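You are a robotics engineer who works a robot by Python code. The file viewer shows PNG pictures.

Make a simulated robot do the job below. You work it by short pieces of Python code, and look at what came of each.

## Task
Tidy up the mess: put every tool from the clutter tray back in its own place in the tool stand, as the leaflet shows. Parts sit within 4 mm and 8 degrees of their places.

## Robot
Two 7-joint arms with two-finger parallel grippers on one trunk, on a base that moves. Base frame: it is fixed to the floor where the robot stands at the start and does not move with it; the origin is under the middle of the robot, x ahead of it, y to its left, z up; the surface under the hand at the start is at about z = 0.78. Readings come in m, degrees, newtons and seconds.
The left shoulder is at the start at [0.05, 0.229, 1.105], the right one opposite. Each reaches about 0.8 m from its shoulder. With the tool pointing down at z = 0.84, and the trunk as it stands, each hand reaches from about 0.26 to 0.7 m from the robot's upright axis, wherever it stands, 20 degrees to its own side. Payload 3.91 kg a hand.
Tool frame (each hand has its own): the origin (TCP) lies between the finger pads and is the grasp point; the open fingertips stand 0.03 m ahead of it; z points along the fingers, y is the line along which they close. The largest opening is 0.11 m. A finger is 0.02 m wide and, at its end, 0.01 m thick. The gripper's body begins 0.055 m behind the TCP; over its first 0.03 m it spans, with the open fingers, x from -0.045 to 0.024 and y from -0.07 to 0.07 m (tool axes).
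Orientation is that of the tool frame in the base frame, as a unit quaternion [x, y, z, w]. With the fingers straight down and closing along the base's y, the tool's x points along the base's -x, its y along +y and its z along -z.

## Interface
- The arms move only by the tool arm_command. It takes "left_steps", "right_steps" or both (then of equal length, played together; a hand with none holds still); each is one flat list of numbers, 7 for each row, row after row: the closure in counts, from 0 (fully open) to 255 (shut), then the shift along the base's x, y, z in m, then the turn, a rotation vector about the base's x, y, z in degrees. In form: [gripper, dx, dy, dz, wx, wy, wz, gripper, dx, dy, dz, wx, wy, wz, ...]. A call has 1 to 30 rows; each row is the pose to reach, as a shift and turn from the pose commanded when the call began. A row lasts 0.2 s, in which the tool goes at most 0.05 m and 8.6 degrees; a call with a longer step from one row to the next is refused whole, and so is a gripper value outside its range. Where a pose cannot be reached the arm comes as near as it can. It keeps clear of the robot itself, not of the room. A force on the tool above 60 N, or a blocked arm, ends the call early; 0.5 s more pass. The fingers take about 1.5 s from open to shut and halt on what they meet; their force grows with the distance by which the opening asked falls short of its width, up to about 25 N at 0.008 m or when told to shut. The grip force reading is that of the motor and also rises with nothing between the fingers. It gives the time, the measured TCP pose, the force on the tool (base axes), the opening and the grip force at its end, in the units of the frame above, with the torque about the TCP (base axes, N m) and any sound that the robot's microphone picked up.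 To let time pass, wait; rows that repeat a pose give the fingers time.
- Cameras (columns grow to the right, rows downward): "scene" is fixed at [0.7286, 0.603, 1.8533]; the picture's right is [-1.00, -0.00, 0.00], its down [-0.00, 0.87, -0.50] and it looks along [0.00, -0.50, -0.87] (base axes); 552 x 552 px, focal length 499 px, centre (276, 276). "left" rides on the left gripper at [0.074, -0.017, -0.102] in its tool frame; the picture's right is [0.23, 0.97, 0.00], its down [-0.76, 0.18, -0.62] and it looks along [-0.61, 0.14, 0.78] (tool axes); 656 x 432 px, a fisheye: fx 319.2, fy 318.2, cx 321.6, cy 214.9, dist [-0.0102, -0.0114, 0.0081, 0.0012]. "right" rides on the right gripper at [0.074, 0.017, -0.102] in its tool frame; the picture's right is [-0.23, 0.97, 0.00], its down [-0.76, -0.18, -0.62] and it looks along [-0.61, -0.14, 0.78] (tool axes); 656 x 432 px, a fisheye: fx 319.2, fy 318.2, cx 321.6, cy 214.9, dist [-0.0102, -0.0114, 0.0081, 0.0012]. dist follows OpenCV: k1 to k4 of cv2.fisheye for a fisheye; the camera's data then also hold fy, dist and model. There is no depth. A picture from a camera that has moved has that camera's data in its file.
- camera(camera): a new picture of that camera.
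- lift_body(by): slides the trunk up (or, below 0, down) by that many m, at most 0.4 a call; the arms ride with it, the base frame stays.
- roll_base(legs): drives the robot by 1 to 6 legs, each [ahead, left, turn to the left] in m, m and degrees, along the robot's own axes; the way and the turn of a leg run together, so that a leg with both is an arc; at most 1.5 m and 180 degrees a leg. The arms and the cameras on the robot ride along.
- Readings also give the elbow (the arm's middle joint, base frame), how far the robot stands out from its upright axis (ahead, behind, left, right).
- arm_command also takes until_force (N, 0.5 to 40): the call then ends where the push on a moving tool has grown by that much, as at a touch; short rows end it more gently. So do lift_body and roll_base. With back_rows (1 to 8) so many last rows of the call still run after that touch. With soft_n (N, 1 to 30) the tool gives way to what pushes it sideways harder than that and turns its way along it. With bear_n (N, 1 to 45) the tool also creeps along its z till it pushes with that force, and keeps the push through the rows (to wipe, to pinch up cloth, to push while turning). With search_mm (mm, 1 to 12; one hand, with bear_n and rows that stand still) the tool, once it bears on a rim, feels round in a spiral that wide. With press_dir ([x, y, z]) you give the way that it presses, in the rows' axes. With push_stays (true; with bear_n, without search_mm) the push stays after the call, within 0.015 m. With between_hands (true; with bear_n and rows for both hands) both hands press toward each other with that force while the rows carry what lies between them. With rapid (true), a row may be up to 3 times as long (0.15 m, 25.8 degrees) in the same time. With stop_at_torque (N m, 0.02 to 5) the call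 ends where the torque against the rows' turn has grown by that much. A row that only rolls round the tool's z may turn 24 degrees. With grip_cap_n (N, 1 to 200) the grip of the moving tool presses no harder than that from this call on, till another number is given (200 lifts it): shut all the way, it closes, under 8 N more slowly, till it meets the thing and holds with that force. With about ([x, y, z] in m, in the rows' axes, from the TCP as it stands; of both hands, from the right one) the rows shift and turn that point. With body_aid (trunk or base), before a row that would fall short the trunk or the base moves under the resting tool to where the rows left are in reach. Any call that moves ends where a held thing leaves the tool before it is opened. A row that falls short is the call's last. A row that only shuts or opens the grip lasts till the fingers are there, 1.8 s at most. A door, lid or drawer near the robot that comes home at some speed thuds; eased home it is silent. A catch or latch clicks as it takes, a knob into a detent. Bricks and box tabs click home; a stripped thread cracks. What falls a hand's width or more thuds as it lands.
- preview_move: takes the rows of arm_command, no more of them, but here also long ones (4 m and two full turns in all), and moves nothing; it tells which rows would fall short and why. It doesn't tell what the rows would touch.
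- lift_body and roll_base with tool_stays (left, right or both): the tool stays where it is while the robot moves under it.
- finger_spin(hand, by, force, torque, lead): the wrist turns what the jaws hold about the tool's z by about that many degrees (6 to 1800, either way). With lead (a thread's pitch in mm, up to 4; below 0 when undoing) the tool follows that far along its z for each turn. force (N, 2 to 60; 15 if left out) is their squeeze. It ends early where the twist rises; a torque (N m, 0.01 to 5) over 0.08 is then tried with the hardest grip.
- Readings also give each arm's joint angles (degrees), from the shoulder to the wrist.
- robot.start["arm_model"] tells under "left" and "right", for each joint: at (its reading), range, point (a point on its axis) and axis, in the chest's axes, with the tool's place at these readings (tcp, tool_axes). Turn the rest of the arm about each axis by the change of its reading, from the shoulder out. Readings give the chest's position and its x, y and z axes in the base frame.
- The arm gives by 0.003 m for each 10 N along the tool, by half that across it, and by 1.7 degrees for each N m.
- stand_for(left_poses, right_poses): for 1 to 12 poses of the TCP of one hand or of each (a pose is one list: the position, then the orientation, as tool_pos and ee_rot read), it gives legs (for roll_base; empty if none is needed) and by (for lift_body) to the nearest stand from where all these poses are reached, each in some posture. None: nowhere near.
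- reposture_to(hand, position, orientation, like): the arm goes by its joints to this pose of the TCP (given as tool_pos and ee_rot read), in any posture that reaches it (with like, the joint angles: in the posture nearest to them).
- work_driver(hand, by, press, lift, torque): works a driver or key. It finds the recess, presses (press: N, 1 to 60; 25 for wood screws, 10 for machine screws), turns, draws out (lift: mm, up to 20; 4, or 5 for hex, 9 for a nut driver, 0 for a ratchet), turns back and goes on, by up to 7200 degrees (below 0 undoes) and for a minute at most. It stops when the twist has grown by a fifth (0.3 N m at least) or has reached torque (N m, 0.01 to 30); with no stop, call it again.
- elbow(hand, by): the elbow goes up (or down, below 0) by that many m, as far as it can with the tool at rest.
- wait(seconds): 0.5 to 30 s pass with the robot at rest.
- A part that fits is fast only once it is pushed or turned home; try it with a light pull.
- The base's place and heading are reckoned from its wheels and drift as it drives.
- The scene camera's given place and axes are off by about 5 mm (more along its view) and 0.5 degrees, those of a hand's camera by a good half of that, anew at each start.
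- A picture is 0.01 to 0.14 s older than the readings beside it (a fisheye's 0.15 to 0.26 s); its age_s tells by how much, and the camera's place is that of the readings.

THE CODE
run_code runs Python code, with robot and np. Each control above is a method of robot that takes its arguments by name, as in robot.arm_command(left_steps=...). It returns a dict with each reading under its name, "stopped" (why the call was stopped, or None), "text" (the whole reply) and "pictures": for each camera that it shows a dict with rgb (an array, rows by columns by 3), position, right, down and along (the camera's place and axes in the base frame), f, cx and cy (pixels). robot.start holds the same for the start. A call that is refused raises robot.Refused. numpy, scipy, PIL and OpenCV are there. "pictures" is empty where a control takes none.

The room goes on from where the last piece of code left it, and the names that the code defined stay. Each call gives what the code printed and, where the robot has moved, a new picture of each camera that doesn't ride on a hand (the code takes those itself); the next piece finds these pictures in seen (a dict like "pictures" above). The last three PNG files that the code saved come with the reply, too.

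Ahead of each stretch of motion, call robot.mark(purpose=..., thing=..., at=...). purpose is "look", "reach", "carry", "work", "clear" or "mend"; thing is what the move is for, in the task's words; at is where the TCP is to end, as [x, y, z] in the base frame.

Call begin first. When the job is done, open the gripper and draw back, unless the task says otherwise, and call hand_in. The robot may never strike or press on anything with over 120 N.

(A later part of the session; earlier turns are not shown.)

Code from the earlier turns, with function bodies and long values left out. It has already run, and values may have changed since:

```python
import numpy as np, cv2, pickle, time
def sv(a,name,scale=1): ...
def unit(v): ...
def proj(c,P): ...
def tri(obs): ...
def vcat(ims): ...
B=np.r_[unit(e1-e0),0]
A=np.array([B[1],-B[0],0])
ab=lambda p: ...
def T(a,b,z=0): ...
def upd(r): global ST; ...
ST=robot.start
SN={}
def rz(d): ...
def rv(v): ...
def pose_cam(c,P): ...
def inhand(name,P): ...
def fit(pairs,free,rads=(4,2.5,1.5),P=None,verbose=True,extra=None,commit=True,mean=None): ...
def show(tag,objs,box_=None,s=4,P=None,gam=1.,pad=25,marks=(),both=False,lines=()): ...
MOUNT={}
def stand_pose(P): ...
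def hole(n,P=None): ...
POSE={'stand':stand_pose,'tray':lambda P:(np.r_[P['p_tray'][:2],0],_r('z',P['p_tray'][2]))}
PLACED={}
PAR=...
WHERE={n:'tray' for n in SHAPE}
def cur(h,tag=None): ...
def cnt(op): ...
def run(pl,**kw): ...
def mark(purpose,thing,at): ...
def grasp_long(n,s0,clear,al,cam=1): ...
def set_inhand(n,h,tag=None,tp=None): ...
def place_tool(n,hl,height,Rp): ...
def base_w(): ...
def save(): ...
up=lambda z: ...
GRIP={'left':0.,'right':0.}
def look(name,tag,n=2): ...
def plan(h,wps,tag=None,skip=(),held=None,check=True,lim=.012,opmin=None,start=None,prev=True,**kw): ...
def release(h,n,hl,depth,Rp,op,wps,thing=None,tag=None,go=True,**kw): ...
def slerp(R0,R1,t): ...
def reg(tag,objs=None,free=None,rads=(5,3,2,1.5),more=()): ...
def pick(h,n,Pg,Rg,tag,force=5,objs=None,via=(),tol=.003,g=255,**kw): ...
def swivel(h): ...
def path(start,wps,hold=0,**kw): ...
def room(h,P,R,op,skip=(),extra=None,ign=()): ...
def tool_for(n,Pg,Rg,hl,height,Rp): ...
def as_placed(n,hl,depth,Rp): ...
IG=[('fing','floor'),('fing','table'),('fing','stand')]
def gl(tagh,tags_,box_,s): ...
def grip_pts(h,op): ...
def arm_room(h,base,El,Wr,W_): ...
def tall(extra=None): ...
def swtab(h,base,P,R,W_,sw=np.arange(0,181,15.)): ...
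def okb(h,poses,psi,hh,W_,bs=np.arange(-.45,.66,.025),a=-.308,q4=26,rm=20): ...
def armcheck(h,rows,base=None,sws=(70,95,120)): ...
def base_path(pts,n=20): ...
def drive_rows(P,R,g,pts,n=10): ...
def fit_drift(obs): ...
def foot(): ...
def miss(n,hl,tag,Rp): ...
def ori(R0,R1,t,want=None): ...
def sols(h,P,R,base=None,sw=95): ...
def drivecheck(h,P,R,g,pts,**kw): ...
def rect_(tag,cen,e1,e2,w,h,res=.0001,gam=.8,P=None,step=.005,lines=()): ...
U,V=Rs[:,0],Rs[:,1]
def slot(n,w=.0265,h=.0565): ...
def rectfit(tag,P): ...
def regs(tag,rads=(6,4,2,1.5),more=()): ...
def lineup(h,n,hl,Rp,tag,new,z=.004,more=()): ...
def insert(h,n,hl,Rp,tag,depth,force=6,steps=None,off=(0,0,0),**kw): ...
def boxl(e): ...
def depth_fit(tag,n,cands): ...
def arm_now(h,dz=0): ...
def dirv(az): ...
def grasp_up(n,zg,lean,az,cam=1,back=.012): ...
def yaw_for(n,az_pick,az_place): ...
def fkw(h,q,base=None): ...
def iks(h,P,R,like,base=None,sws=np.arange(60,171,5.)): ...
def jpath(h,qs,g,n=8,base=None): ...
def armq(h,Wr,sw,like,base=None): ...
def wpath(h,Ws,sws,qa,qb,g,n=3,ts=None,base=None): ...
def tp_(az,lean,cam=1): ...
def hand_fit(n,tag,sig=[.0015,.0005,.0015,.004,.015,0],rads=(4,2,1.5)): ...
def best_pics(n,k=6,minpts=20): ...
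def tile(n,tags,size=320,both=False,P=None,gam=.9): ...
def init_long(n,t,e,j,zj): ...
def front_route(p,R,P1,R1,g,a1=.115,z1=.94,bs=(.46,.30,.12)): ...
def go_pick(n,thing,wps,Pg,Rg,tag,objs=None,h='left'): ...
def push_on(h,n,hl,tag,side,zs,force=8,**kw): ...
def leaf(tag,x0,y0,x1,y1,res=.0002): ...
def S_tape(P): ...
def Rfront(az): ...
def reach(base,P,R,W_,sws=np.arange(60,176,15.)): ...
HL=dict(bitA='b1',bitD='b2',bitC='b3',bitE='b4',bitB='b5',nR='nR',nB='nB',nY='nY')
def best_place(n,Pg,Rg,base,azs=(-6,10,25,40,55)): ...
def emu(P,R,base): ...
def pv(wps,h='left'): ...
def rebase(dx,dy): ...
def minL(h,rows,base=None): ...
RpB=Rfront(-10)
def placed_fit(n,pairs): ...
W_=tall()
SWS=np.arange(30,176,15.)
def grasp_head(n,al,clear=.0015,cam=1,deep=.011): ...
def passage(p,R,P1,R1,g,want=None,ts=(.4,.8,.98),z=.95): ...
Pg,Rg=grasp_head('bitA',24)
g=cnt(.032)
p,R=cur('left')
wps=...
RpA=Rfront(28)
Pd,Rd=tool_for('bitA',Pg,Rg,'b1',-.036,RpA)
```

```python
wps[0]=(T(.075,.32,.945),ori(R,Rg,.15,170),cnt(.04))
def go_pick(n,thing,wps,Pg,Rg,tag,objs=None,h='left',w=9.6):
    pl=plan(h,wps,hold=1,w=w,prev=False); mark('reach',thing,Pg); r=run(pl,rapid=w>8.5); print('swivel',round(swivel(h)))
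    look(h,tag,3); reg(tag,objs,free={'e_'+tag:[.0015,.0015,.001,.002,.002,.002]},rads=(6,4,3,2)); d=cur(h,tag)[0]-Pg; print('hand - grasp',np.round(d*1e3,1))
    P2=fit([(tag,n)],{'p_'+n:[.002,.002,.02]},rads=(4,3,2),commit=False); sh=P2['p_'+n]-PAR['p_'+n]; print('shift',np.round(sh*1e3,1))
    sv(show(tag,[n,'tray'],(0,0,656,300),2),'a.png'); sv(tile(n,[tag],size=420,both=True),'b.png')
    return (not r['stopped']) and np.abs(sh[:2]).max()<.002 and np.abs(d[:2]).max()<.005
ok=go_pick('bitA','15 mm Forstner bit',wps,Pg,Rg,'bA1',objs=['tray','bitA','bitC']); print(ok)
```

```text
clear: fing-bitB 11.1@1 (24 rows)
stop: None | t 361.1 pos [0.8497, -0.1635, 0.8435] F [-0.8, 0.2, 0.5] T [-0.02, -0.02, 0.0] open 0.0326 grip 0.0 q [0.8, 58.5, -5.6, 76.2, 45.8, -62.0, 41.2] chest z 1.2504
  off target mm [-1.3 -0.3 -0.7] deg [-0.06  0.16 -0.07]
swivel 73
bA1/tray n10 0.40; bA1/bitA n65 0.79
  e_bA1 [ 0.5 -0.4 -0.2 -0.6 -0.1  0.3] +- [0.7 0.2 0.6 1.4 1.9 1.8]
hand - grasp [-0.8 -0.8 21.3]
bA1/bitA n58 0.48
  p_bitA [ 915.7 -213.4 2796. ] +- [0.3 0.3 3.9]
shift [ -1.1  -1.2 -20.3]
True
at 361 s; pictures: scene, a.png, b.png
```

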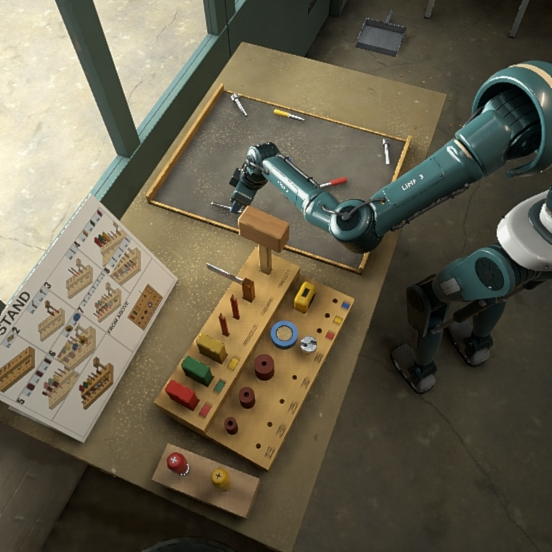

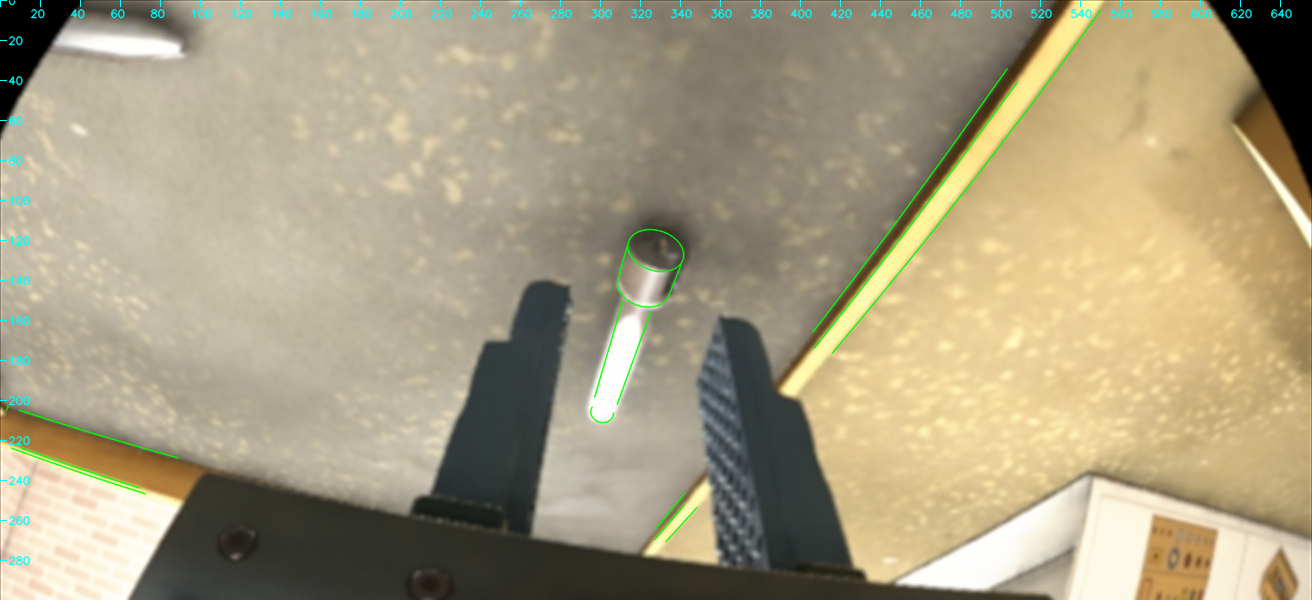

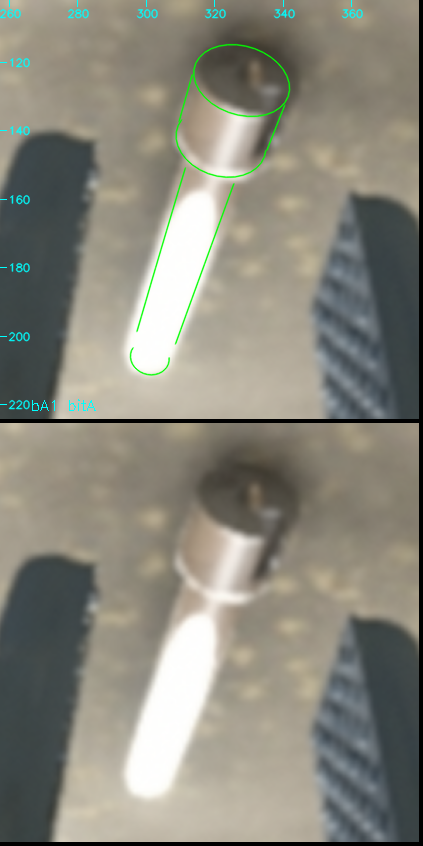

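```python
PAR['f_bitA']=np.array([.0072]); PAR['bit'][2]=.0042
fit([('bA1','bitA'),('d1','bitA'),('g1','bitA'),('o1','bitA')],{'p_bitA':[.002,.002,.02]},rads=(4,3,2)); Pg,Rg=grasp_head('bitA',24)
t3=pick('left','bitA',Pg,Rg,'bA1',objs=['tray','bitA'],tol=.003)
if t3:
    WHERE['bitA']='tray'; set_inhand('bitA','left','bA1d'); P2=fit([(t3,'bitA')],{'h_bitA':[.001,.0005,.001,.01,.015,.01]},rads=(4,2.5,1.5),commit=False); sv(show(t3,['bitA'],(260,130,380,260),4.8,both=True),'b.png')
    p,R=cur('left'); P1,R1=place_tool('bitA','b1',.007,RpA); Pd,Rd=place_tool('bitA','b1',-.037,RpA); want=-170; print(ori(R,R1,None,want),P1[2])
```

```text
bA1/bitA n68 0.88; d1/bitA n72 0.47; g1/bitA n62 1.02; o1/bitA n22 0.53
  p_bitA [ 915.8 -211.9 2809.5] +- [0.2 0.2 3.4]
clear: fing-floor 1.5@3, fing-bitA 8.5@2, fing-table 9.6@3 (3 rows)
stop: None | t 362.4 pos [0.8502, -0.161, 0.8226] F [-0.1, -0.1, -0.2] T [-0.01, 0.0, 0.02] open 0.0326 grip 0.1 q [1.4, 56.6, -6.7, 73.2, 44.9, -59.3, 39.5] chest z 1.2504
  off target mm [0.3 1.3 0.4] deg [-0.2   0.1  -0.27]
bA1d/tray n10 0.52; bA1d/bitA n62 0.59
  e_bA1d [ 1.8 -0.2  1.4 -0.7 -0.1  0.6] +- [0.8 0.2 0.6 1.4 1.9 1.8]
left to go mm [-2.1 -0.9 -1.8]
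part shift [ -0.3  -0.8 -10.8]
stop: None | t 363.2 pos [0.8503, -0.161, 0.8228] F [-0.5, 0.0, 0.7] T [0.01, 0.03, 0.0] open 0.0134 grip 25.4 q [1.4, 56.6, -6.7, 73.2, 44.9, -59.3, 39.5] chest z 1.2504
bA1dg/tray n9 0.67
  e_bA1dg [ 0. -0.  0. -0. -0.  0.] +- [1.5 1.5 0.9 1.8 2.  2. ]
in hand [-0.0675  0.      0.058 ]
bA1dg/bitA n18 0.31
  h_bitA [-1.6  0.4 -1.2 -4.9 -1.7 -7.3] +- [ 0.5  0.3  0.8  9.2 13.9  6.8]
(np.float64(-200.3938141832451), np.float64(47.243914126343924)) 0.9165841835242903
at 363 s; pictures: scene, b.png
```

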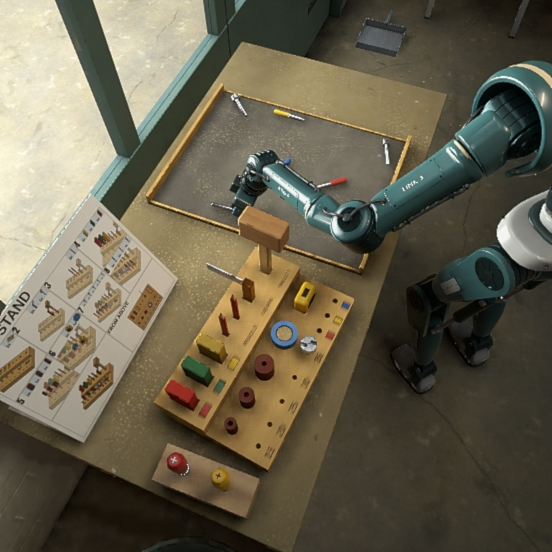

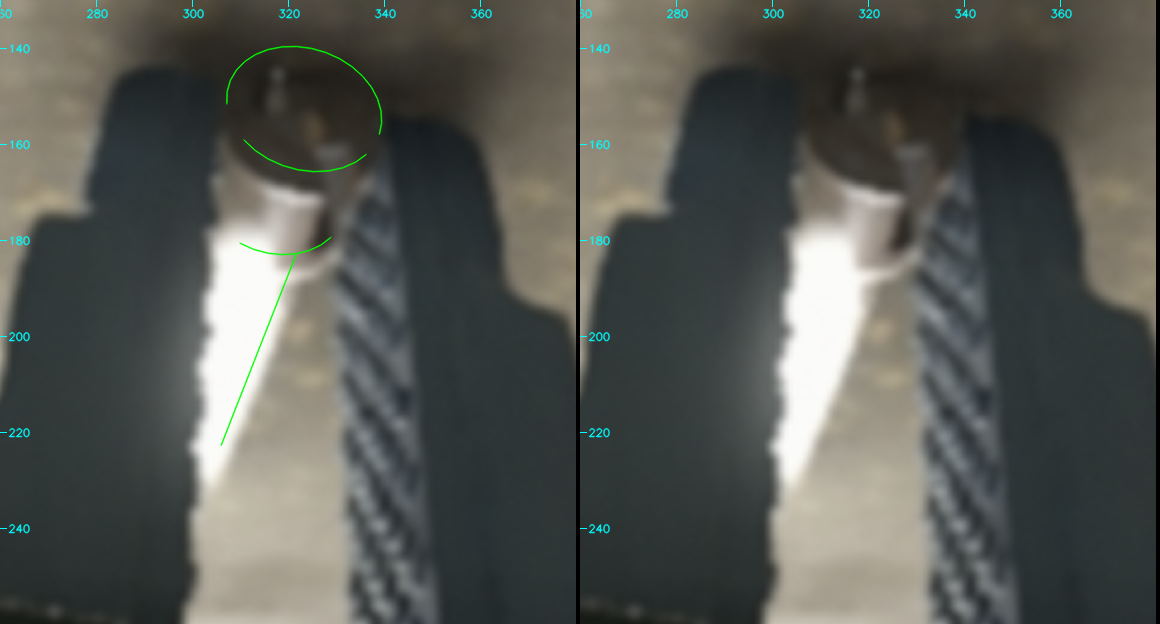

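```python
hand_fit('bitA',t3,sig=[.0015,.0004,.0015,.003,.004,.003],rads=(5,3,2))
P1,R1=place_tool('bitA','b1',.007,RpA); Pd,Rd=place_tool('bitA','b1',-.037,RpA)
Rm=place_tool('bitA','b1',.007,Rfront(-10))[1]; want=-170
wps=[(p+up(.03),R,255,.8),(T(.31,.12,.92),ori(R,Rm,.3,want),255),(T(.185,.17,.945),ori(R,Rm,.7,want),255),(T(.075,.30,.95),ori(R,Rm,.98,want),255),(T(.045,.46,.955),slerp(Rm,R1,.35),255),(P1+up(.03)-B*.03-A*.02,R1,255),(P1,R1,255,.5)]
pl=plan('left',wps+[(Pd,Rd,255)],held='bitA',lim=.04,w=11); armcheck('left',pl['rows'],sws=(40,55,70,85,100)); minL('left',pl['rows'])
```

```text
bA1dg/bitA n18 0.72
  h_bitA [-1.4  0.4 -1.8 -0.7 -0.5 -1.2] +- [0.7 0.3 1.1 3.  4.  2.9]
clear: held-stand -21.4@31, held-floor 4.3@1, fing-floor 5.5@1, held-table 7.4@31, held-bitB 10.1@22, fing-table 13.6@1, held-tape 24.1@18, fing-stand 26.0@31, fing-tray 34.4@1, fing-dS 35.3@31 (31 rows)
every row is in reach
arm room by swivel (40, 55, 70, 85, 100) [74. 54. 38. 32. 39.] rows [3 3 2 1 1] swivel now 72
shoulder-wrist 0.260..0.566 (row 14)
at 363 s; pictures: scene
```

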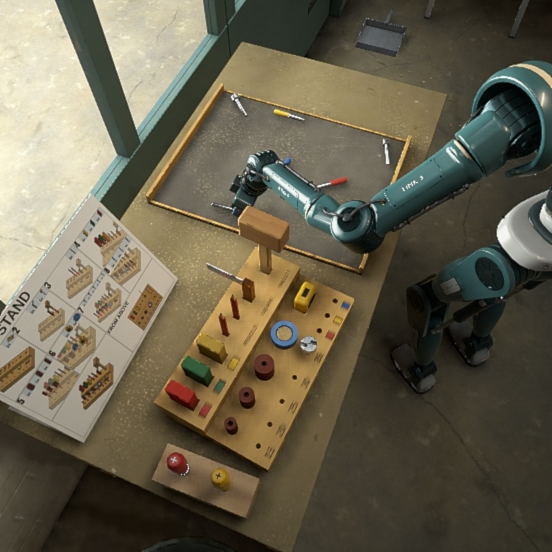

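```python
wps[3]=(T(.07,.30,.952),wps[3][1],255); wps[4]=(T(.035,.44,.98),slerp(Rm,R1,.3),255)
pl=plan('left',wps,held='bitA',lim=.03,hold=1,w=11); mark('carry','15 mm Forstner bit',Pd)
if len(pl['rows'])<=30:
    r=run(pl,rapid=True); print(swivel('left')); upd(robot.wait(seconds=.5)); look('left','bA2',4); regs('bA2',rads=(8,5,3,2,1.5)); dd=miss('bitA','b1','bA2',RpA)
    c=look('scene','S28',6); c['where']['bitA']='left'; c['mate']={'left':'bA2'}
    sv(show('bA2',['stand','bitA','dS','dM'],(0,0,656,300),2),'a.png'); sv(vcat([show('bA2',['bitA','stand'],(260,130,380,260),4.8,both=True,gam=.7),show('S28',['bitA','stand'],(230,415,290,465),9.6,both=True)]),'b.png')
```

```text
clear: held-floor 3.9@1, fing-floor 5.1@1, held-stand 7.0@31, held-table 12.0@1, fing-table 13.2@1, held-bitB 23.4@23, held-tape 26.4@18 (32 rows)
every row is in reach
at 363 s; pictures: scene
```

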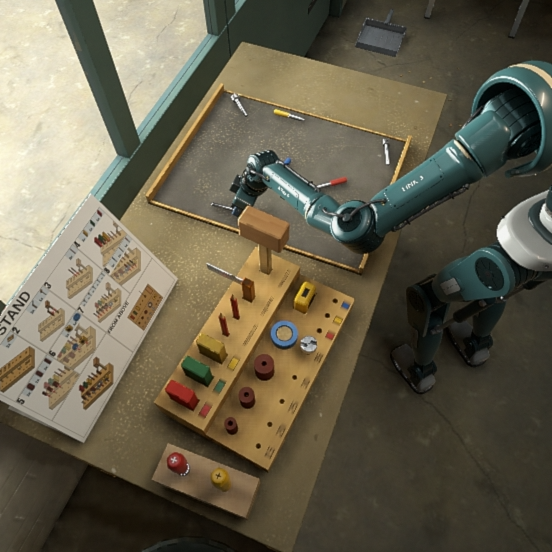

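```python
def fitplan(h,wps,**kw):
    for w,v in ((9.6,.042),(10.5,.044),(11.5,.047),(12.5,.05),(13.5,.054)):
        if len(path(cur(h)+(GRIP[h],),wps,w=w,v=v,hold=1))<=30: break
    return plan(h,wps,hold=1,w=w,v=v,**kw)
pl=fitplan('left',wps,held='bitA',lim=.03)
r=run(pl,rapid=True); print(swivel('left')); upd(robot.wait(seconds=.5)); look('left','bA2',4); regs('bA2',rads=(8,5,3,2,1.5)); dd=miss('bitA','b1','bA2',RpA)
c=look('scene','S28',6); c['where']['bitA']='left'; c['mate']={'left':'bA2'}
sv(show('bA2',['stand','bitA','dS','dM'],(0,0,656,300),2),'a.png'); sv(vcat([show('bA2',['bitA','stand'],(260,130,380,260),4.8,both=True,gam=.7),show('S28',['bitA','stand'],(230,415,290,465),9.6,both=True)]),'b.png')
```

```text
clear: held-floor 4.2@1, fing-floor 5.4@1, held-stand 7.0@29, held-table 12.3@1, fing-table 13.5@1, held-bitB 23.3@22, held-tape 26.6@17 (30 rows)
every row is in reach
stop: None | t 369.6 pos [0.7555, 0.434, 0.9156] F [0.1, -0.5, -1.8] T [-0.01, -0.01, 0.0] open 0.0134 grip 25.4 q [-46.7, 16.3, 90.7, 61.2, 103.0, -32.0, 116.1] chest z 1.2506
  off target mm [ 0.5  1.2 -1.5] deg [-0.38  0.22 -0.01]
55.20829356060917
bA2/stand n100 0.10
  e_bA2 [ 0.5  0.4  0.1 -1.6 -2.  -0.6] +- [0.6 0.4 0.6 2.1 2.7 2.2]
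foot - hole (u,v,z) mm [-0.98  0.18  5.78] turn deg [-0.   -0.56 -0.18]
at 370 s; pictures: scene, a.png, b.png
```

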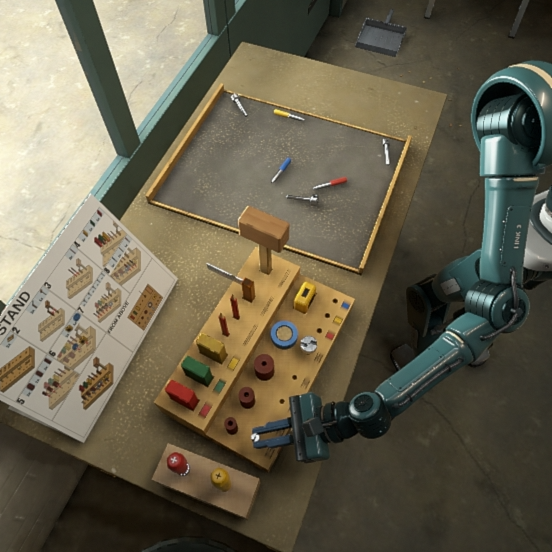

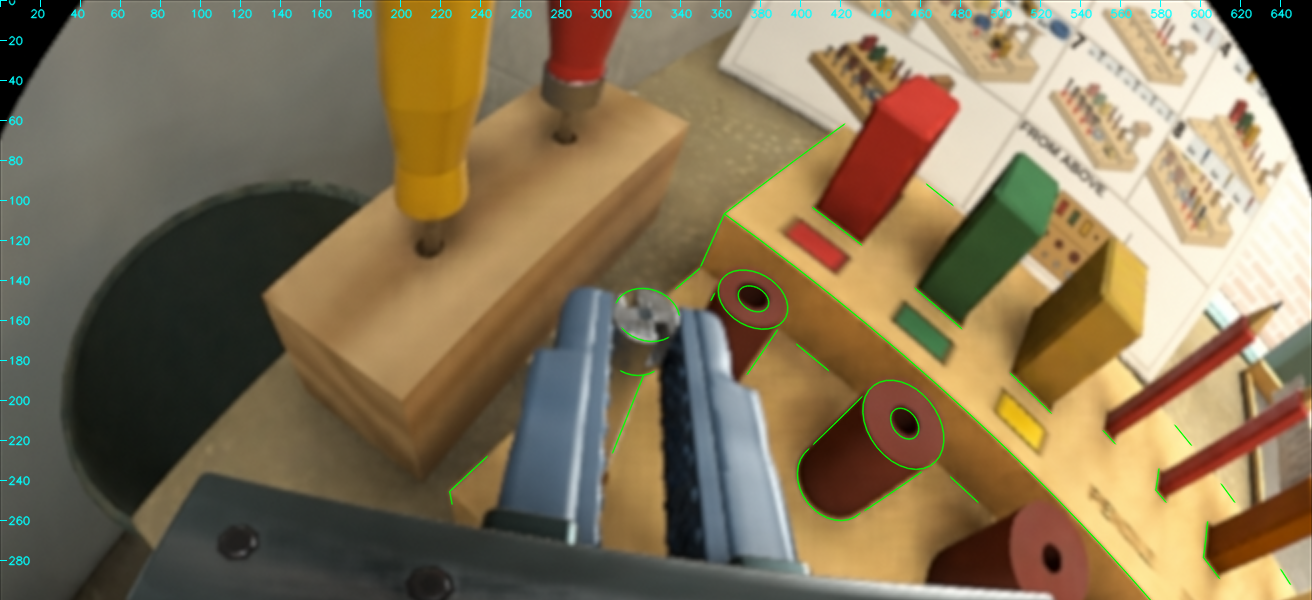

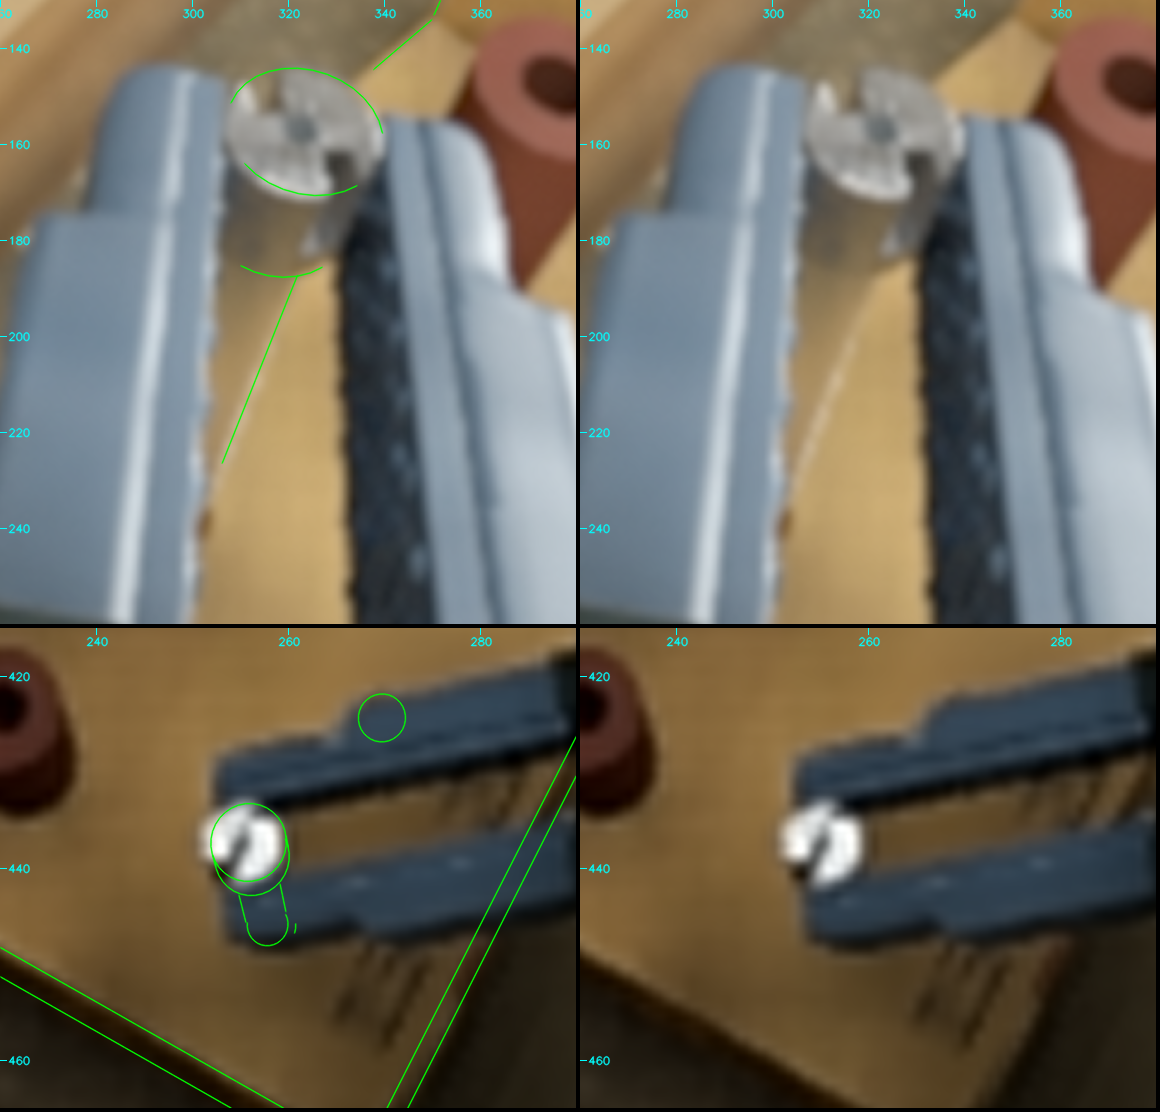

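```python
def scene_local(tag,objs,roi):
    c=SN[tag]; c['roi']=roi; P2=fit([(tag,n) for n in objs],{'he_scene':[0,0,0,.002,.002,0]},rads=(2,1.5),commit=False); c.pop('roi'); return P2
Ps=scene_local('S28',['stand','dS','dM','dL'],(190,370,300,480)); print('scene correction px',np.round((Ps['he_scene']-PAR['he_scene'])[3:5]*499,2))
P3=fit([('S28','bitA',[1]),('bA2','bitA')],{'h_bitA':[.002,.0005,.002,.003,.004,.003]},rads=(2.5,1.5),P=Ps,commit=False)
sv(show('S28',['bitA','stand'],(240,425,275,455),16,both=True,P=P3),'b.png')
X,e=tri([(pose_cam(SN['S28'],Ps),(255.1,437.3)),(pose_cam(SN['bA2'],PAR),(322.8,157.3))]); tp,tR=cur('left','bA2'); p_,R_=inhand('bitA',PAR)
print('tri - model (tool axes)',np.round((tR.T@(X-tp)-(p_+R_@[.084,0,0]))*1e3,2),e)
```

```text
S28/stand n111 0.15; S28/dS n60 0.09; S28/dM n60 0.15; S28/dL n18 0.27
  he_scene [-0.6  2.7 -3.2 -7.9 -9.1 -3.3] +- [0.  0.  0.  0.2 0.2 0. ]
scene correction px [-0.01  0.2 ]
S28/bitA n44 0.38; bA2/bitA n22 0.31
  h_bitA [-2.3  0.2 -0.4 -0.3 -0.1 -0.5] +- [0.3 0.2 0.5 3.  3.9 2.8]
tri - model (tool axes) [-1.    0.15  1.66] [array([0. , 0.2]), array([0.7, 0. ])]
at 370 s; pictures: b.png
```

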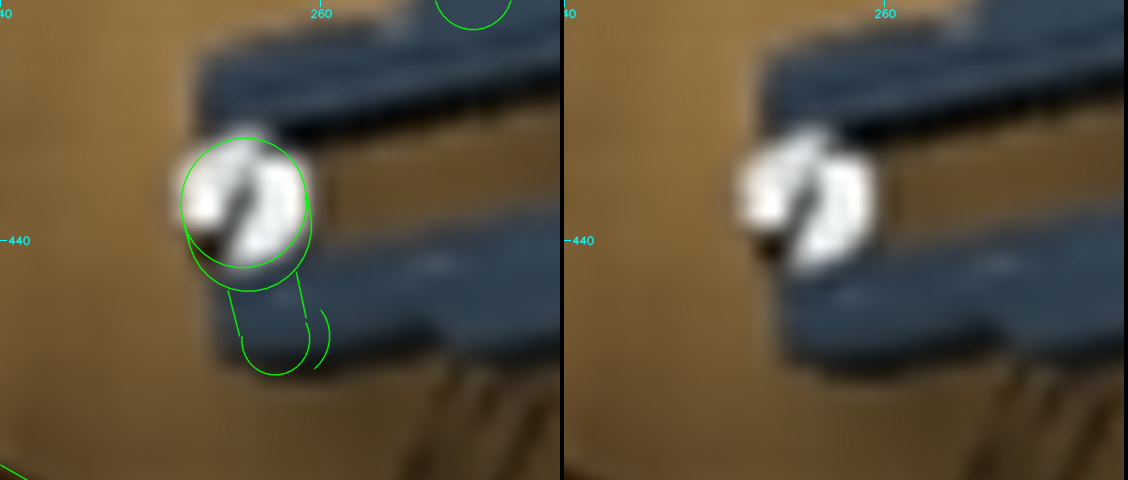

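```python
PAR['h_bitA']=P3['h_bitA']; miss('bitA','b1','bA2',RpA)
r=insert('left','bitA','b1',RpA,'bA2',.035,force=5)
look('left','bA3',3); PAR['e_bA3']=PAR['e_bA2'].copy(); regs('bA3'); dd=miss('bitA','b1','bA3',RpA); sv(show('bA3',['bitA','stand'],(260,130,380,260),4.8,both=True,gam=.7),'a.png')
```

```text
foot - hole (u,v,z) mm [-1.75  0.8   4.34] turn deg [-0.01 -0.51 -0.18]
clear: all over 8 mm (6 rows)
stop: stopped in row 14 (left hand): the force on the tool changed by as much as was asked; the  | t 373.7 pos [0.7528, 0.4307, 0.8778] F [-0.5, 0.9, 0.5] T [0.03, 0.01, 0.01] open 0.0134 grip 25.0 q [-40.5, 17.5, 93.5, 54.1, 105.6, -33.5, 103.9] chest z 1.2506
  off target mm [-1.4 -1.7  4.3] deg [ 0.47 -0.43  0.08]
foot height mm -33.5
bA3/stand n94 0.10
  e_bA3 [ 1.4  0.5 -0.5 -0.9 -0.3 -1. ] +- [0.5 0.3 0.5 2.  2.5 2. ]
foot - hole (u,v,z) mm [  0.17   0.67 -33.8 ] turn deg [ 0.22  0.56 -0.  ]
at 374 s; pictures: scene, a.png
```

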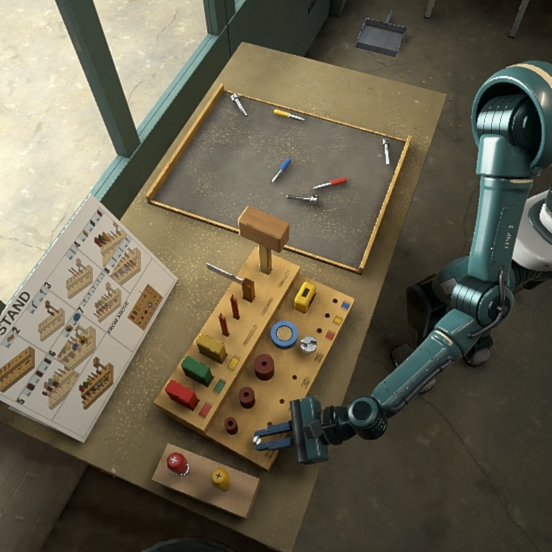

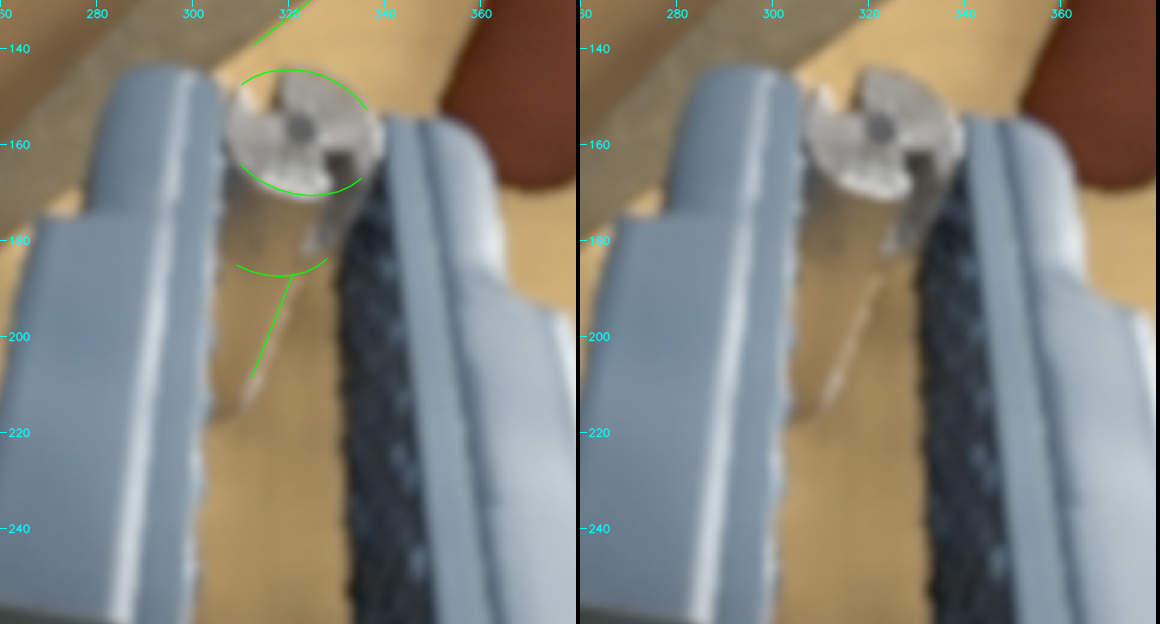

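```python
p,R=cur('left'); back=-unit(R[:,2]*[1,1,0])
r=release('left','bitA','b1',.034,RpA,.027,[up(.015)+back*.025],'15 mm Forstner bit'); save()
look('left','bA4',3); regs('bA4'); sv(show('bA4',['bitA','stand'],(200,80,440,280),2.7,both=True),'a.png')
W_=tall()
for al in (10,16,22):
    Pg,Rg=grasp_head('bitD',al); t=swtab('left',base_w(),Pg,Rg,W_,np.array([50.,70,90])); print(al,room('left',Pg,Rg,.036,skip=('bitD',),ign=IG),t and round(t[0])); sols('left',Pg,Rg,sw=65)
    for az in (10,25):
        Pd,Rd=tool_for('bitD',Pg,Rg,'b2',-.036,Rfront(az)); print('  ',az,room('left',Pd,Rd,.03,skip=('bitD',)),end=''); sols('left',Pd,Rd,sw=55)
```

```text
clear: fing-bitA 5.1@2 (4 rows)
stop: None | t 375.2 pos [0.7299, 0.4257, 0.8922] F [0.9, 0.6, -0.1] T [0.01, -0.03, 0.01] open 0.0275 grip 0.0 q [-43.7, 12.0, 91.8, 63.1, 103.6, -32.3, 110.9] chest z 1.2506
  off target mm [ 1.8 -1.6 -0.6] deg [0.06 0.58 0.06]
bA4/stand n103 0.09
  e_bA4 [ 1.3  1.9 -0.6 -1.4 -3.  -1.9] +- [0.5 0.4 0.4 1.7 1.9 1.9]
10 (10.7, 'fing', 'tray') 80
[[48, 25, -70, 80, 55, -88, -157], [48, 25, -70, 80, -125, 88, 23]]
   10 (13.6, 'fing', 'bitA')[[-42, 23, 90, 33, 140, -60, 67], [-42, 23, 90, 33, -40, 60, -113]]
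   25 (14.8, 'fing', 'bitA')[[-39, 11, 86, 57, 144, -34, 70], [-39, 11, 86, 57, -36, 34, -110]]
16 (10.7, 'fing', 'tray') 73
[[50, 22, -71, 73, 58, -92, -159], [50, 22, -71, 73, -122, 92, 21]]
   10 (13.6, 'fing', 'bitA')[[-43, 20, 90, 41, 131, -55, 76], [-43, 20, 90, 41, -49, 55, -104]]
   25 (14.8, 'fing', 'bitA')[[-41, 10, 87, 62, 128, -31, 86], [-41, 10, 87, 62, -52, 31, -94]]
22 (10.4, 'fing', 'tray') 65
[[52, 17, -72, 65, 60, -96, -162], [52, 17, -72, 65, -120, 96, 18]]
   10 (13.6, 'fing', 'bitA')[[-44, 19, 91, 48, 121, -52, 86], [-44, 19, 91, 48, -59, 52, -94]]
   25 (14.8, 'fing', 'bitA')[[-42, 10, 87, 65, 111, -30, 104], [-42, 10, 87, 65, -69, 30, -76]]
at 375 s; pictures: scene, a.png
```

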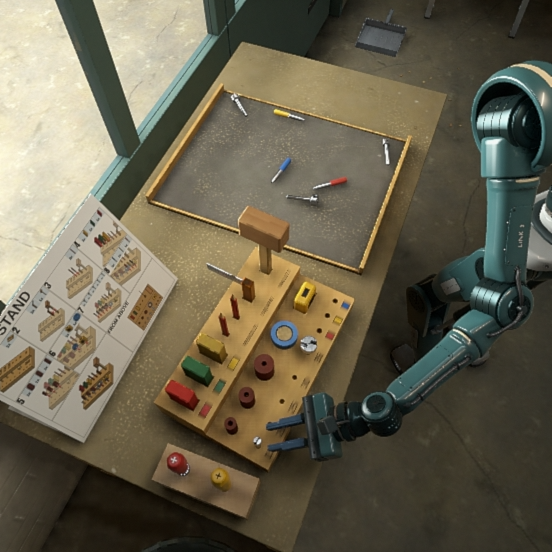

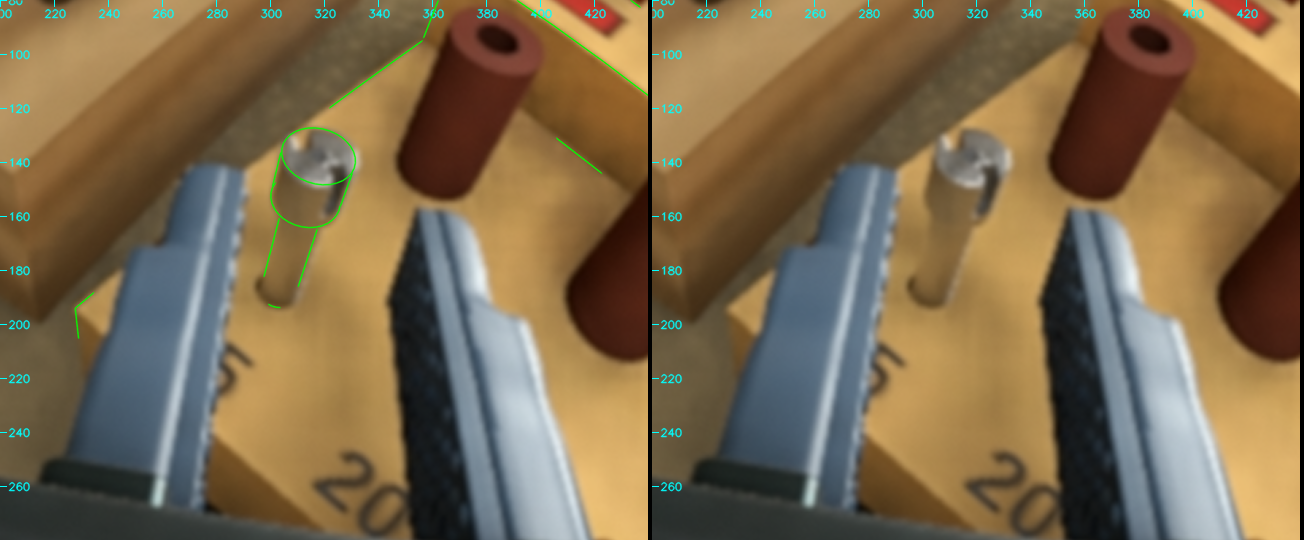

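```python
for al in (20,26):
    Pg,Rg=grasp_head('bitD',al,cam=-1); print(al,room('left',Pg,Rg,.036,skip=('bitD',),ign=IG)); sols('left',Pg,Rg,sw=65)
    for az in (15,25):
        Pd,Rd=tool_for('bitD',Pg,Rg,'b2',-.037,Rfront(az)); print('  ',az,room('left',Pd,Rd,.03,skip=('bitD',),ign=[('fing','bitA'),('fing','stand')]),end=''); sols('left',Pd,Rd,sw=55)
        P1,R1=tool_for('bitD',Pg,Rg,'b2',.006,Rfront(az)); Rm_,pm_=MOUNT['left']; cam=dict(SN['bA4']); cam['position']=P1+R1@pm_; cam['right'],cam['down'],cam['along']=(R1@Rm_).T
        print('     hole px',np.round(proj(cam,hole('b2'))),'foot px',np.round(proj(cam,hole('b2')+up(.006))),'cam height',round(cam['position'][2]-.826,3))
```

```text
20 (10.5, 'fing', 'tray')
[[51, 19, -71, 68, 60, -95, 19], [51, 19, -71, 68, -120, 95, -161]]
   15 (28.4, 'fing', 'dM')[[-43, 15, 90, 53, 123, -45, -93], [-43, 15, 90, 53, -57, 45, 87]]
     hole px [361.   2.] foot px [358.  13.] cam height 0.057
   25 (25.1, 'fing', 'dM')[[-42, 10, 87, 64, 117, -30, -83], [-42, 10, 87, 64, -63, 30, 97]]
     hole px [361.   2.] foot px [358.  13.] cam height 0.057
26 (10.7, 'fing', 'tray')
[[53, 14, -72, 60, 61, -99, 16], [53, 14, -72, 60, -119, 99, -164]]
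   15 (28.4, 'fing', 'dM')[[-44, 15, 90, 57, 111, -44, -81], [-44, 15, 90, 57, -69, 44, 99]]
     hole px [357.   9.] foot px [354.  19.] cam height 0.073
   25 (25.2, 'fing', 'dM')[[-43, 10, 88, 67, 101, -31, -66], [-43, 10, 88, 67, -79, 31, 114]]
     hole px [357.   9.] foot px [354.  19.] cam height 0.073
at 375 s; pictures: none, as the robot has not moved
```

```python
Pg,Rg=grasp_head('bitD',26,cam=-1); g=cnt(.036); p,R=cur('left')
def rolled(az,tilt,roll):
    """fingers toward az, tilt from vertical; roll 0 = camera on top, + = right-handed about the fingers"""
    return tp_(az,tilt,-1)@rz(roll)
print(ori(R,Rg,None))
def roll_of(R):
    z=R[:,2]; az=np.degrees(np.arctan2(z@B,z@A)); tl=np.degrees(np.arccos(-z[2])); M=rolled(az,tl,0).T@R; return round(az),round(tl),round(np.degrees(np.arctan2(M[1,0],M[0,0])))
print(roll_of(R),roll_of(Rg))
wps=[(T(.04,.46,.925),rolled(5,58,0),g),(T(.085,.30,.92),rolled(-5,48,5),g),(T(.18,.13,.895),ori(rolled(-5,48,5),Rg,.35),g),(T(.15,-.08,.885),ori(rolled(-5,48,5),Rg,.8),g),(Pg+up(.05)+B*.02,Rg,g),(Pg+up(.024),Rg,g,.7)]
pl=fitplan('left',wps+[(Pg,Rg,g)],lim=.04); armcheck('left',pl['rows'],sws=(40,55,70,85,100,130)); minL('left',pl['rows'])
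for i in range(0,len(pl['rows']),4): sols('left',*pl['rows'][i][:2],sw=62)
```

```text
(np.float64(-68.53836709535638), np.float64(64.58263959838636))
(28, 66, 1) (110, 22, 0)
clear: fing-floor 1.5@28, fing-bitD 7.9@27, fing-table 9.6@28, fing-tray 10.7@28, fing-bitA 20.4@1, fing-bitB 27.7@6, fing-tape 36.3@11 (29 rows)
left hand would fall short: row 11, 12, 13, 14, 15, 16, 17, 18, 19, 20, 21, 22, 23, 24, 25, 26, 27, 28, 29 (row 11: the arm would meet the robot's body; short by 0.009 m and 1.0 degrees; another posture of the arm reaches the last pose; with body_aid the robot looks for a place from which the rows are in reach)
arm room by swivel (40, 55, 70, 85, 100, 130) [119.  93.  57.  61.  94. 143.] rows [19 20 19 19 18 15] swivel now 53
shoulder-wrist 0.255..0.549 (row 13)
[[-48, 11, 85, 65, 112, -28, 109], [-48, 11, 85, 65, -68, 28, -71]]
[[-48, -8, 88, 94, 97, -44, 119], [-48, -8, 88, 94, -83, 44, -61]]
[[-48, -19, 79, 122, 76, -50, 132], [-48, -19, 79, 122, -104, 50, -48]]
[[-55, 6, 40, 138, 15, -60, -136], [-55, 6, 40, 138, -165, 60, 44]]
[[-21, 49, -4, 130, 19, -100, -57], [-21, 49, -4, 130, -161, 100, 123]]
[[30, 44, -50, 108, 47, -111, -4], [30, 44, -50, 108, -133, 111, 176]]
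[[52, 20, -67, 72, 60, -106, 19], [52, 20, -67, 72, -120, 106, -161]]
[[52, 14, -69, 60, 59, -100, 15], [52, 14, -69, 60, -121, 100, -165]]
at 375 s; pictures: scene
```

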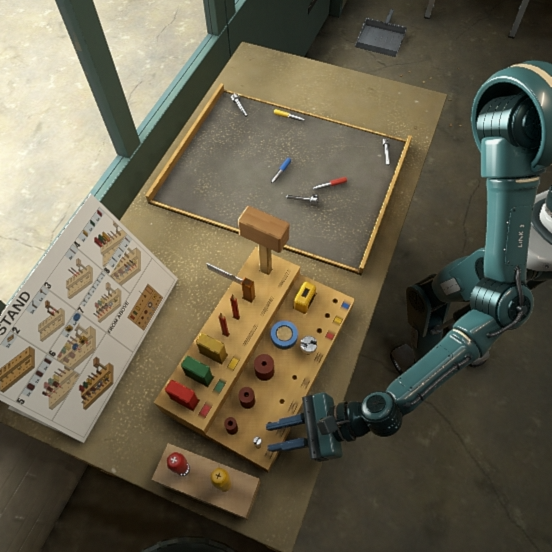

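```python
def jointy(h,P0,R0,P1,R1,Wmid,g,like0,like1,sw0,sw1,ts=None,n=2):
    qa=iks(h,P0,R0,like0,sws=np.array([float(sw0)])); qb=iks(h,P1,R1,like1,sws=np.array([float(sw1)])); Ws=[P0-R0[:,2]*.19]+list(Wmid)+[P1-R1[:,2]*.19]
    wj=wpath(h,Ws,np.linspace(sw0,sw1,len(Ws)),qa,qb,g,n=n,ts=ts); print(np.round(qa),np.round(qb))
    for P,R_,_ in wj: print(ab(P),round(P[2],3),roll_of(R_),end=' | ')
    print(); return wj[:-1]+[(P1,R1,g)]
Pe=Pg+up(.06)+B*.015
wj=jointy('left',p+up(.03),R,Pe,Rg,[T(-.085,.44,1.02),T(-.04,.28,1.03),T(.07,.13,1.05),T(.13,-.09,1.06)],g,ST['left_joint angles'],[53,14,-72,60,61,-99,16],55,65)
wps=wj+[(Pg+up(.024),Rg,g,.7)]
pl=fitplan('left',wps+[(Pg,Rg,g)],lim=.04); armcheck('left',pl['rows'],sws=(40,55,70,85,100,130)); minL('left',pl['rows'])
```

```text
[-46.  11.  92.  69.  98. -32. 120.] [  55.   21.  -70.   73.   65. -107.   22.]
[0.089 0.547] 0.928 (16, 64, 12) | [0.081 0.457] 0.928 (6, 61, 22) | [0.095 0.322] 0.925 (-13, 58, 29) | [0.084 0.182] 0.925 (-38, 56, 32) | [0.049 0.057] 0.925 (-77, 53, 37) | [0.017 0.007] 0.915 (-113, 45, 46) | [ 0.007 -0.035] 0.898 (-149, 34, 53) | [ 0.057 -0.096] 0.885 (-175, 23, 53) | [ 0.092 -0.165] 0.878 (146, 17, 29) | [ 0.122 -0.236] 0.882 (110, 22, 0) | 
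clear: fing-floor 1.5@28, fing-bitD 8.4@27, fing-table 9.6@28, fing-tray 10.7@28, fing-bitA 20.1@1, fing-bitB 20.8@5 (29 rows)
every row is in reach
arm room by swivel (40, 55, 70, 85, 100, 130) [117.  94.  61.  59.  92. 138.] rows [21 22 22 21 21 17] swivel now 53
shoulder-wrist 0.270..0.549 (row 14)
at 375 s; pictures: scene
```

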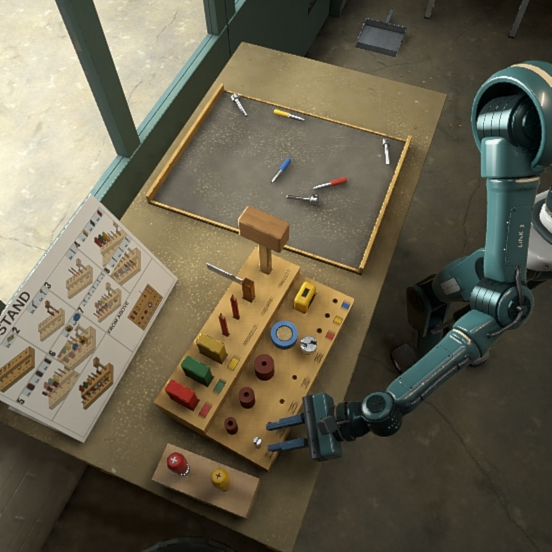

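```python
def go_pick(n,thing,wps,Pg,Rg,tag,objs=None,h='left'):
    pl=fitplan(h,wps,prev=False); mark('reach',thing,Pg); r=run(pl,rapid=True); print('swivel',round(swivel(h)))
    look(h,tag,3); reg(tag,objs,free={'e_'+tag:[.0015,.0015,.001,.002,.002,.002]},rads=(6,4,3,2)); d=cur(h,tag)[0]-Pg; print('hand - grasp',np.round(d*1e3,1))
    P2=fit([(tag,n)],{'p_'+n:[.002,.002,.02]},rads=(4,3,2),commit=False); sh=P2['p_'+n]-PAR['p_'+n]; print('shift',np.round(sh*1e3,1))
    sv(show(tag,[n,'tray'],(0,0,656,300),2),'a.png'); sv(tile(n,[tag],size=420,both=True),'b.png')
    return (not r['stopped']) and np.abs(sh[:2]).max()<.002 and np.abs(d[:2]).max()<.005
ok=go_pick('bitD','20 mm Forstner bit',wps,Pg,Rg,'bD1',objs=['tray','bitD']); print(ok)
```

```text
clear: all over 12 mm (29 rows)
stop: None | t 381.4 pos [0.4519, -0.4187, 0.8455] F [1.2, -0.3, -0.1] T [0.03, 0.01, -0.01] open 0.0357 grip 0.1 q [52.5, 15.5, -68.0, 64.1, 59.8, -103.9, 17.5] chest z 1.2507
  off target mm [ 0.1  2.  -0.7] deg [ 0.18 -0.21  0.1 ]
swivel 62
bD1/tray n45 0.14; bD1/bitD n64 0.61
  e_bD1 [-0.5  0.1  0.3 -0.4 -1.8 -1.1] +- [0.1 0.1 0.4 1.9 1.6 0.6]
hand - grasp [-0.6  2.  23.8]
bD1/bitD n60 0.43
  p_bitD [  434.8  -352.1 -1582.1] +- [0.3 0.1 4.1]
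shift [-1.5 -0.1  7.2]
True
at 381 s; pictures: scene, a.png, b.png
```

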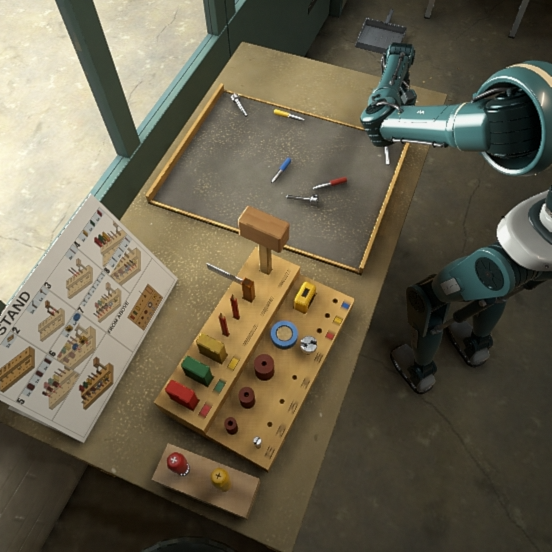

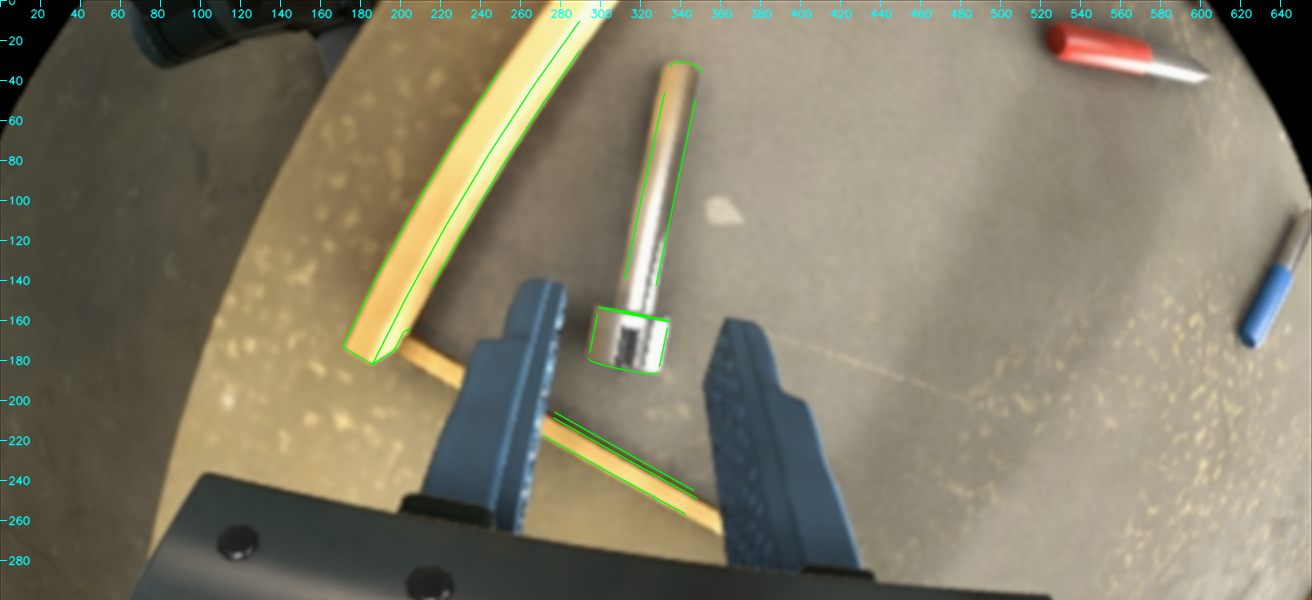

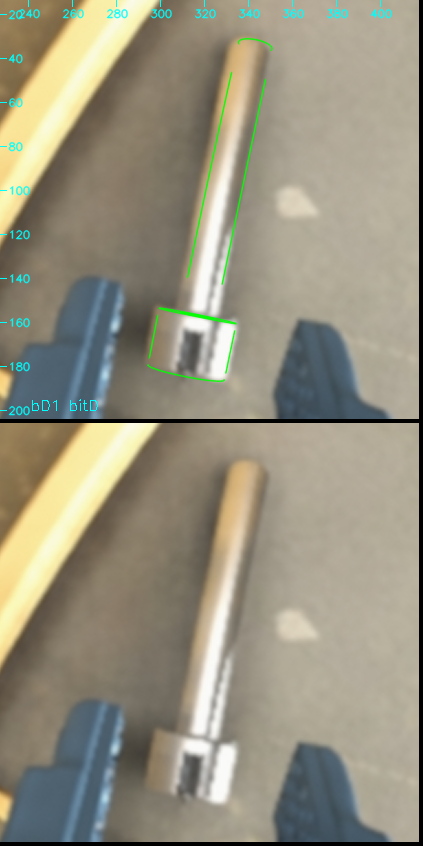

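```python
fit([('bD1','bitD'),('s1','bitD'),('R0','bitD'),('m1','bitD')],{'p_bitD':[.002,.002,.02],'bit':[.001,.001,.0005],'f_bitD':[.0005]},rads=(4,3,2,1.5))
Pg,Rg=grasp_head('bitD',26,cam=-1)
t3=pick('left','bitD',Pg,Rg,'bD1',objs=['tray','bitD'],tol=.003)
if t3:
    WHERE['bitD']='tray'; set_inhand('bitD','left','bD1d'); hand_fit('bitD',t3,sig=[.0015,.0005,.0007,.01,.003,.01],rads=(5,3,2,1.5)); sv(show(t3,['bitD'],(260,0,400,200),4,both=True),'b.png')
```

```text
bD1/bitD n69 0.26; s1/bitD n67 0.26; R0/bitD n72 0.32; m1/bitD n35 0.48
  p_bitD [  435.2  -352.3 -1580. ] +- [0.1 0.2 2.2]
  bit [69.4 13.4  4.8] +- [0.3 0.2 0.1]
  f_bitD [9.8] +- [0.1]
clear: fing-floor 1.5@3, fing-bitD 8.0@2, fing-table 9.6@3, fing-tray 9.8@3 (3 rows)
stop: None | t 382.8 pos [0.4517, -0.4207, 0.8236] F [0.0, 0.0, 0.1] T [0.01, 0.02, 0.02] open 0.0357 grip 0.0 q [51.6, 13.5, -68.6, 58.8, 58.5, -100.7, 15.4] chest z 1.2507
  off target mm [0.2 0.7 1.4] deg [0.25 0.14 0.29]
bD1d/tray n28 0.16; bD1d/bitD n63 0.26
  e_bD1d [ 0.4  0.2  0.2  0.2 -0.3 -1.1] +- [0.1 0.1 0.3 2.  1.9 1.2]
left to go mm [-0.5 -0.6 -1.4]
part shift [-0.1 -0.1  2.6]
stop: None | t 383.6 pos [0.4516, -0.4207, 0.8235] F [-0.8, -0.1, 0.8] T [0.02, 0.0, 0.05] open 0.0185 grip 24.7 q [51.6, 13.5, -68.6, 58.8, 58.5, -100.7, 15.4] chest z 1.2507
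bD1dg/tray n26 0.11
  e_bD1dg [ 0.7  0.2 -0.7  0.  -0.1 -0.9] +- [0.5 0.4 1.3 2.  2.  1.5]
in hand [0.0685 0.     0.0581]
bD1dg/bitD n38 0.29
  h_bitD [-0.   0.3 -0.3 -0.7  0.1  0.1] +- [0.3 0.2 0.5 9.1 2.9 6. ]
at 384 s; pictures: scene, b.png
```

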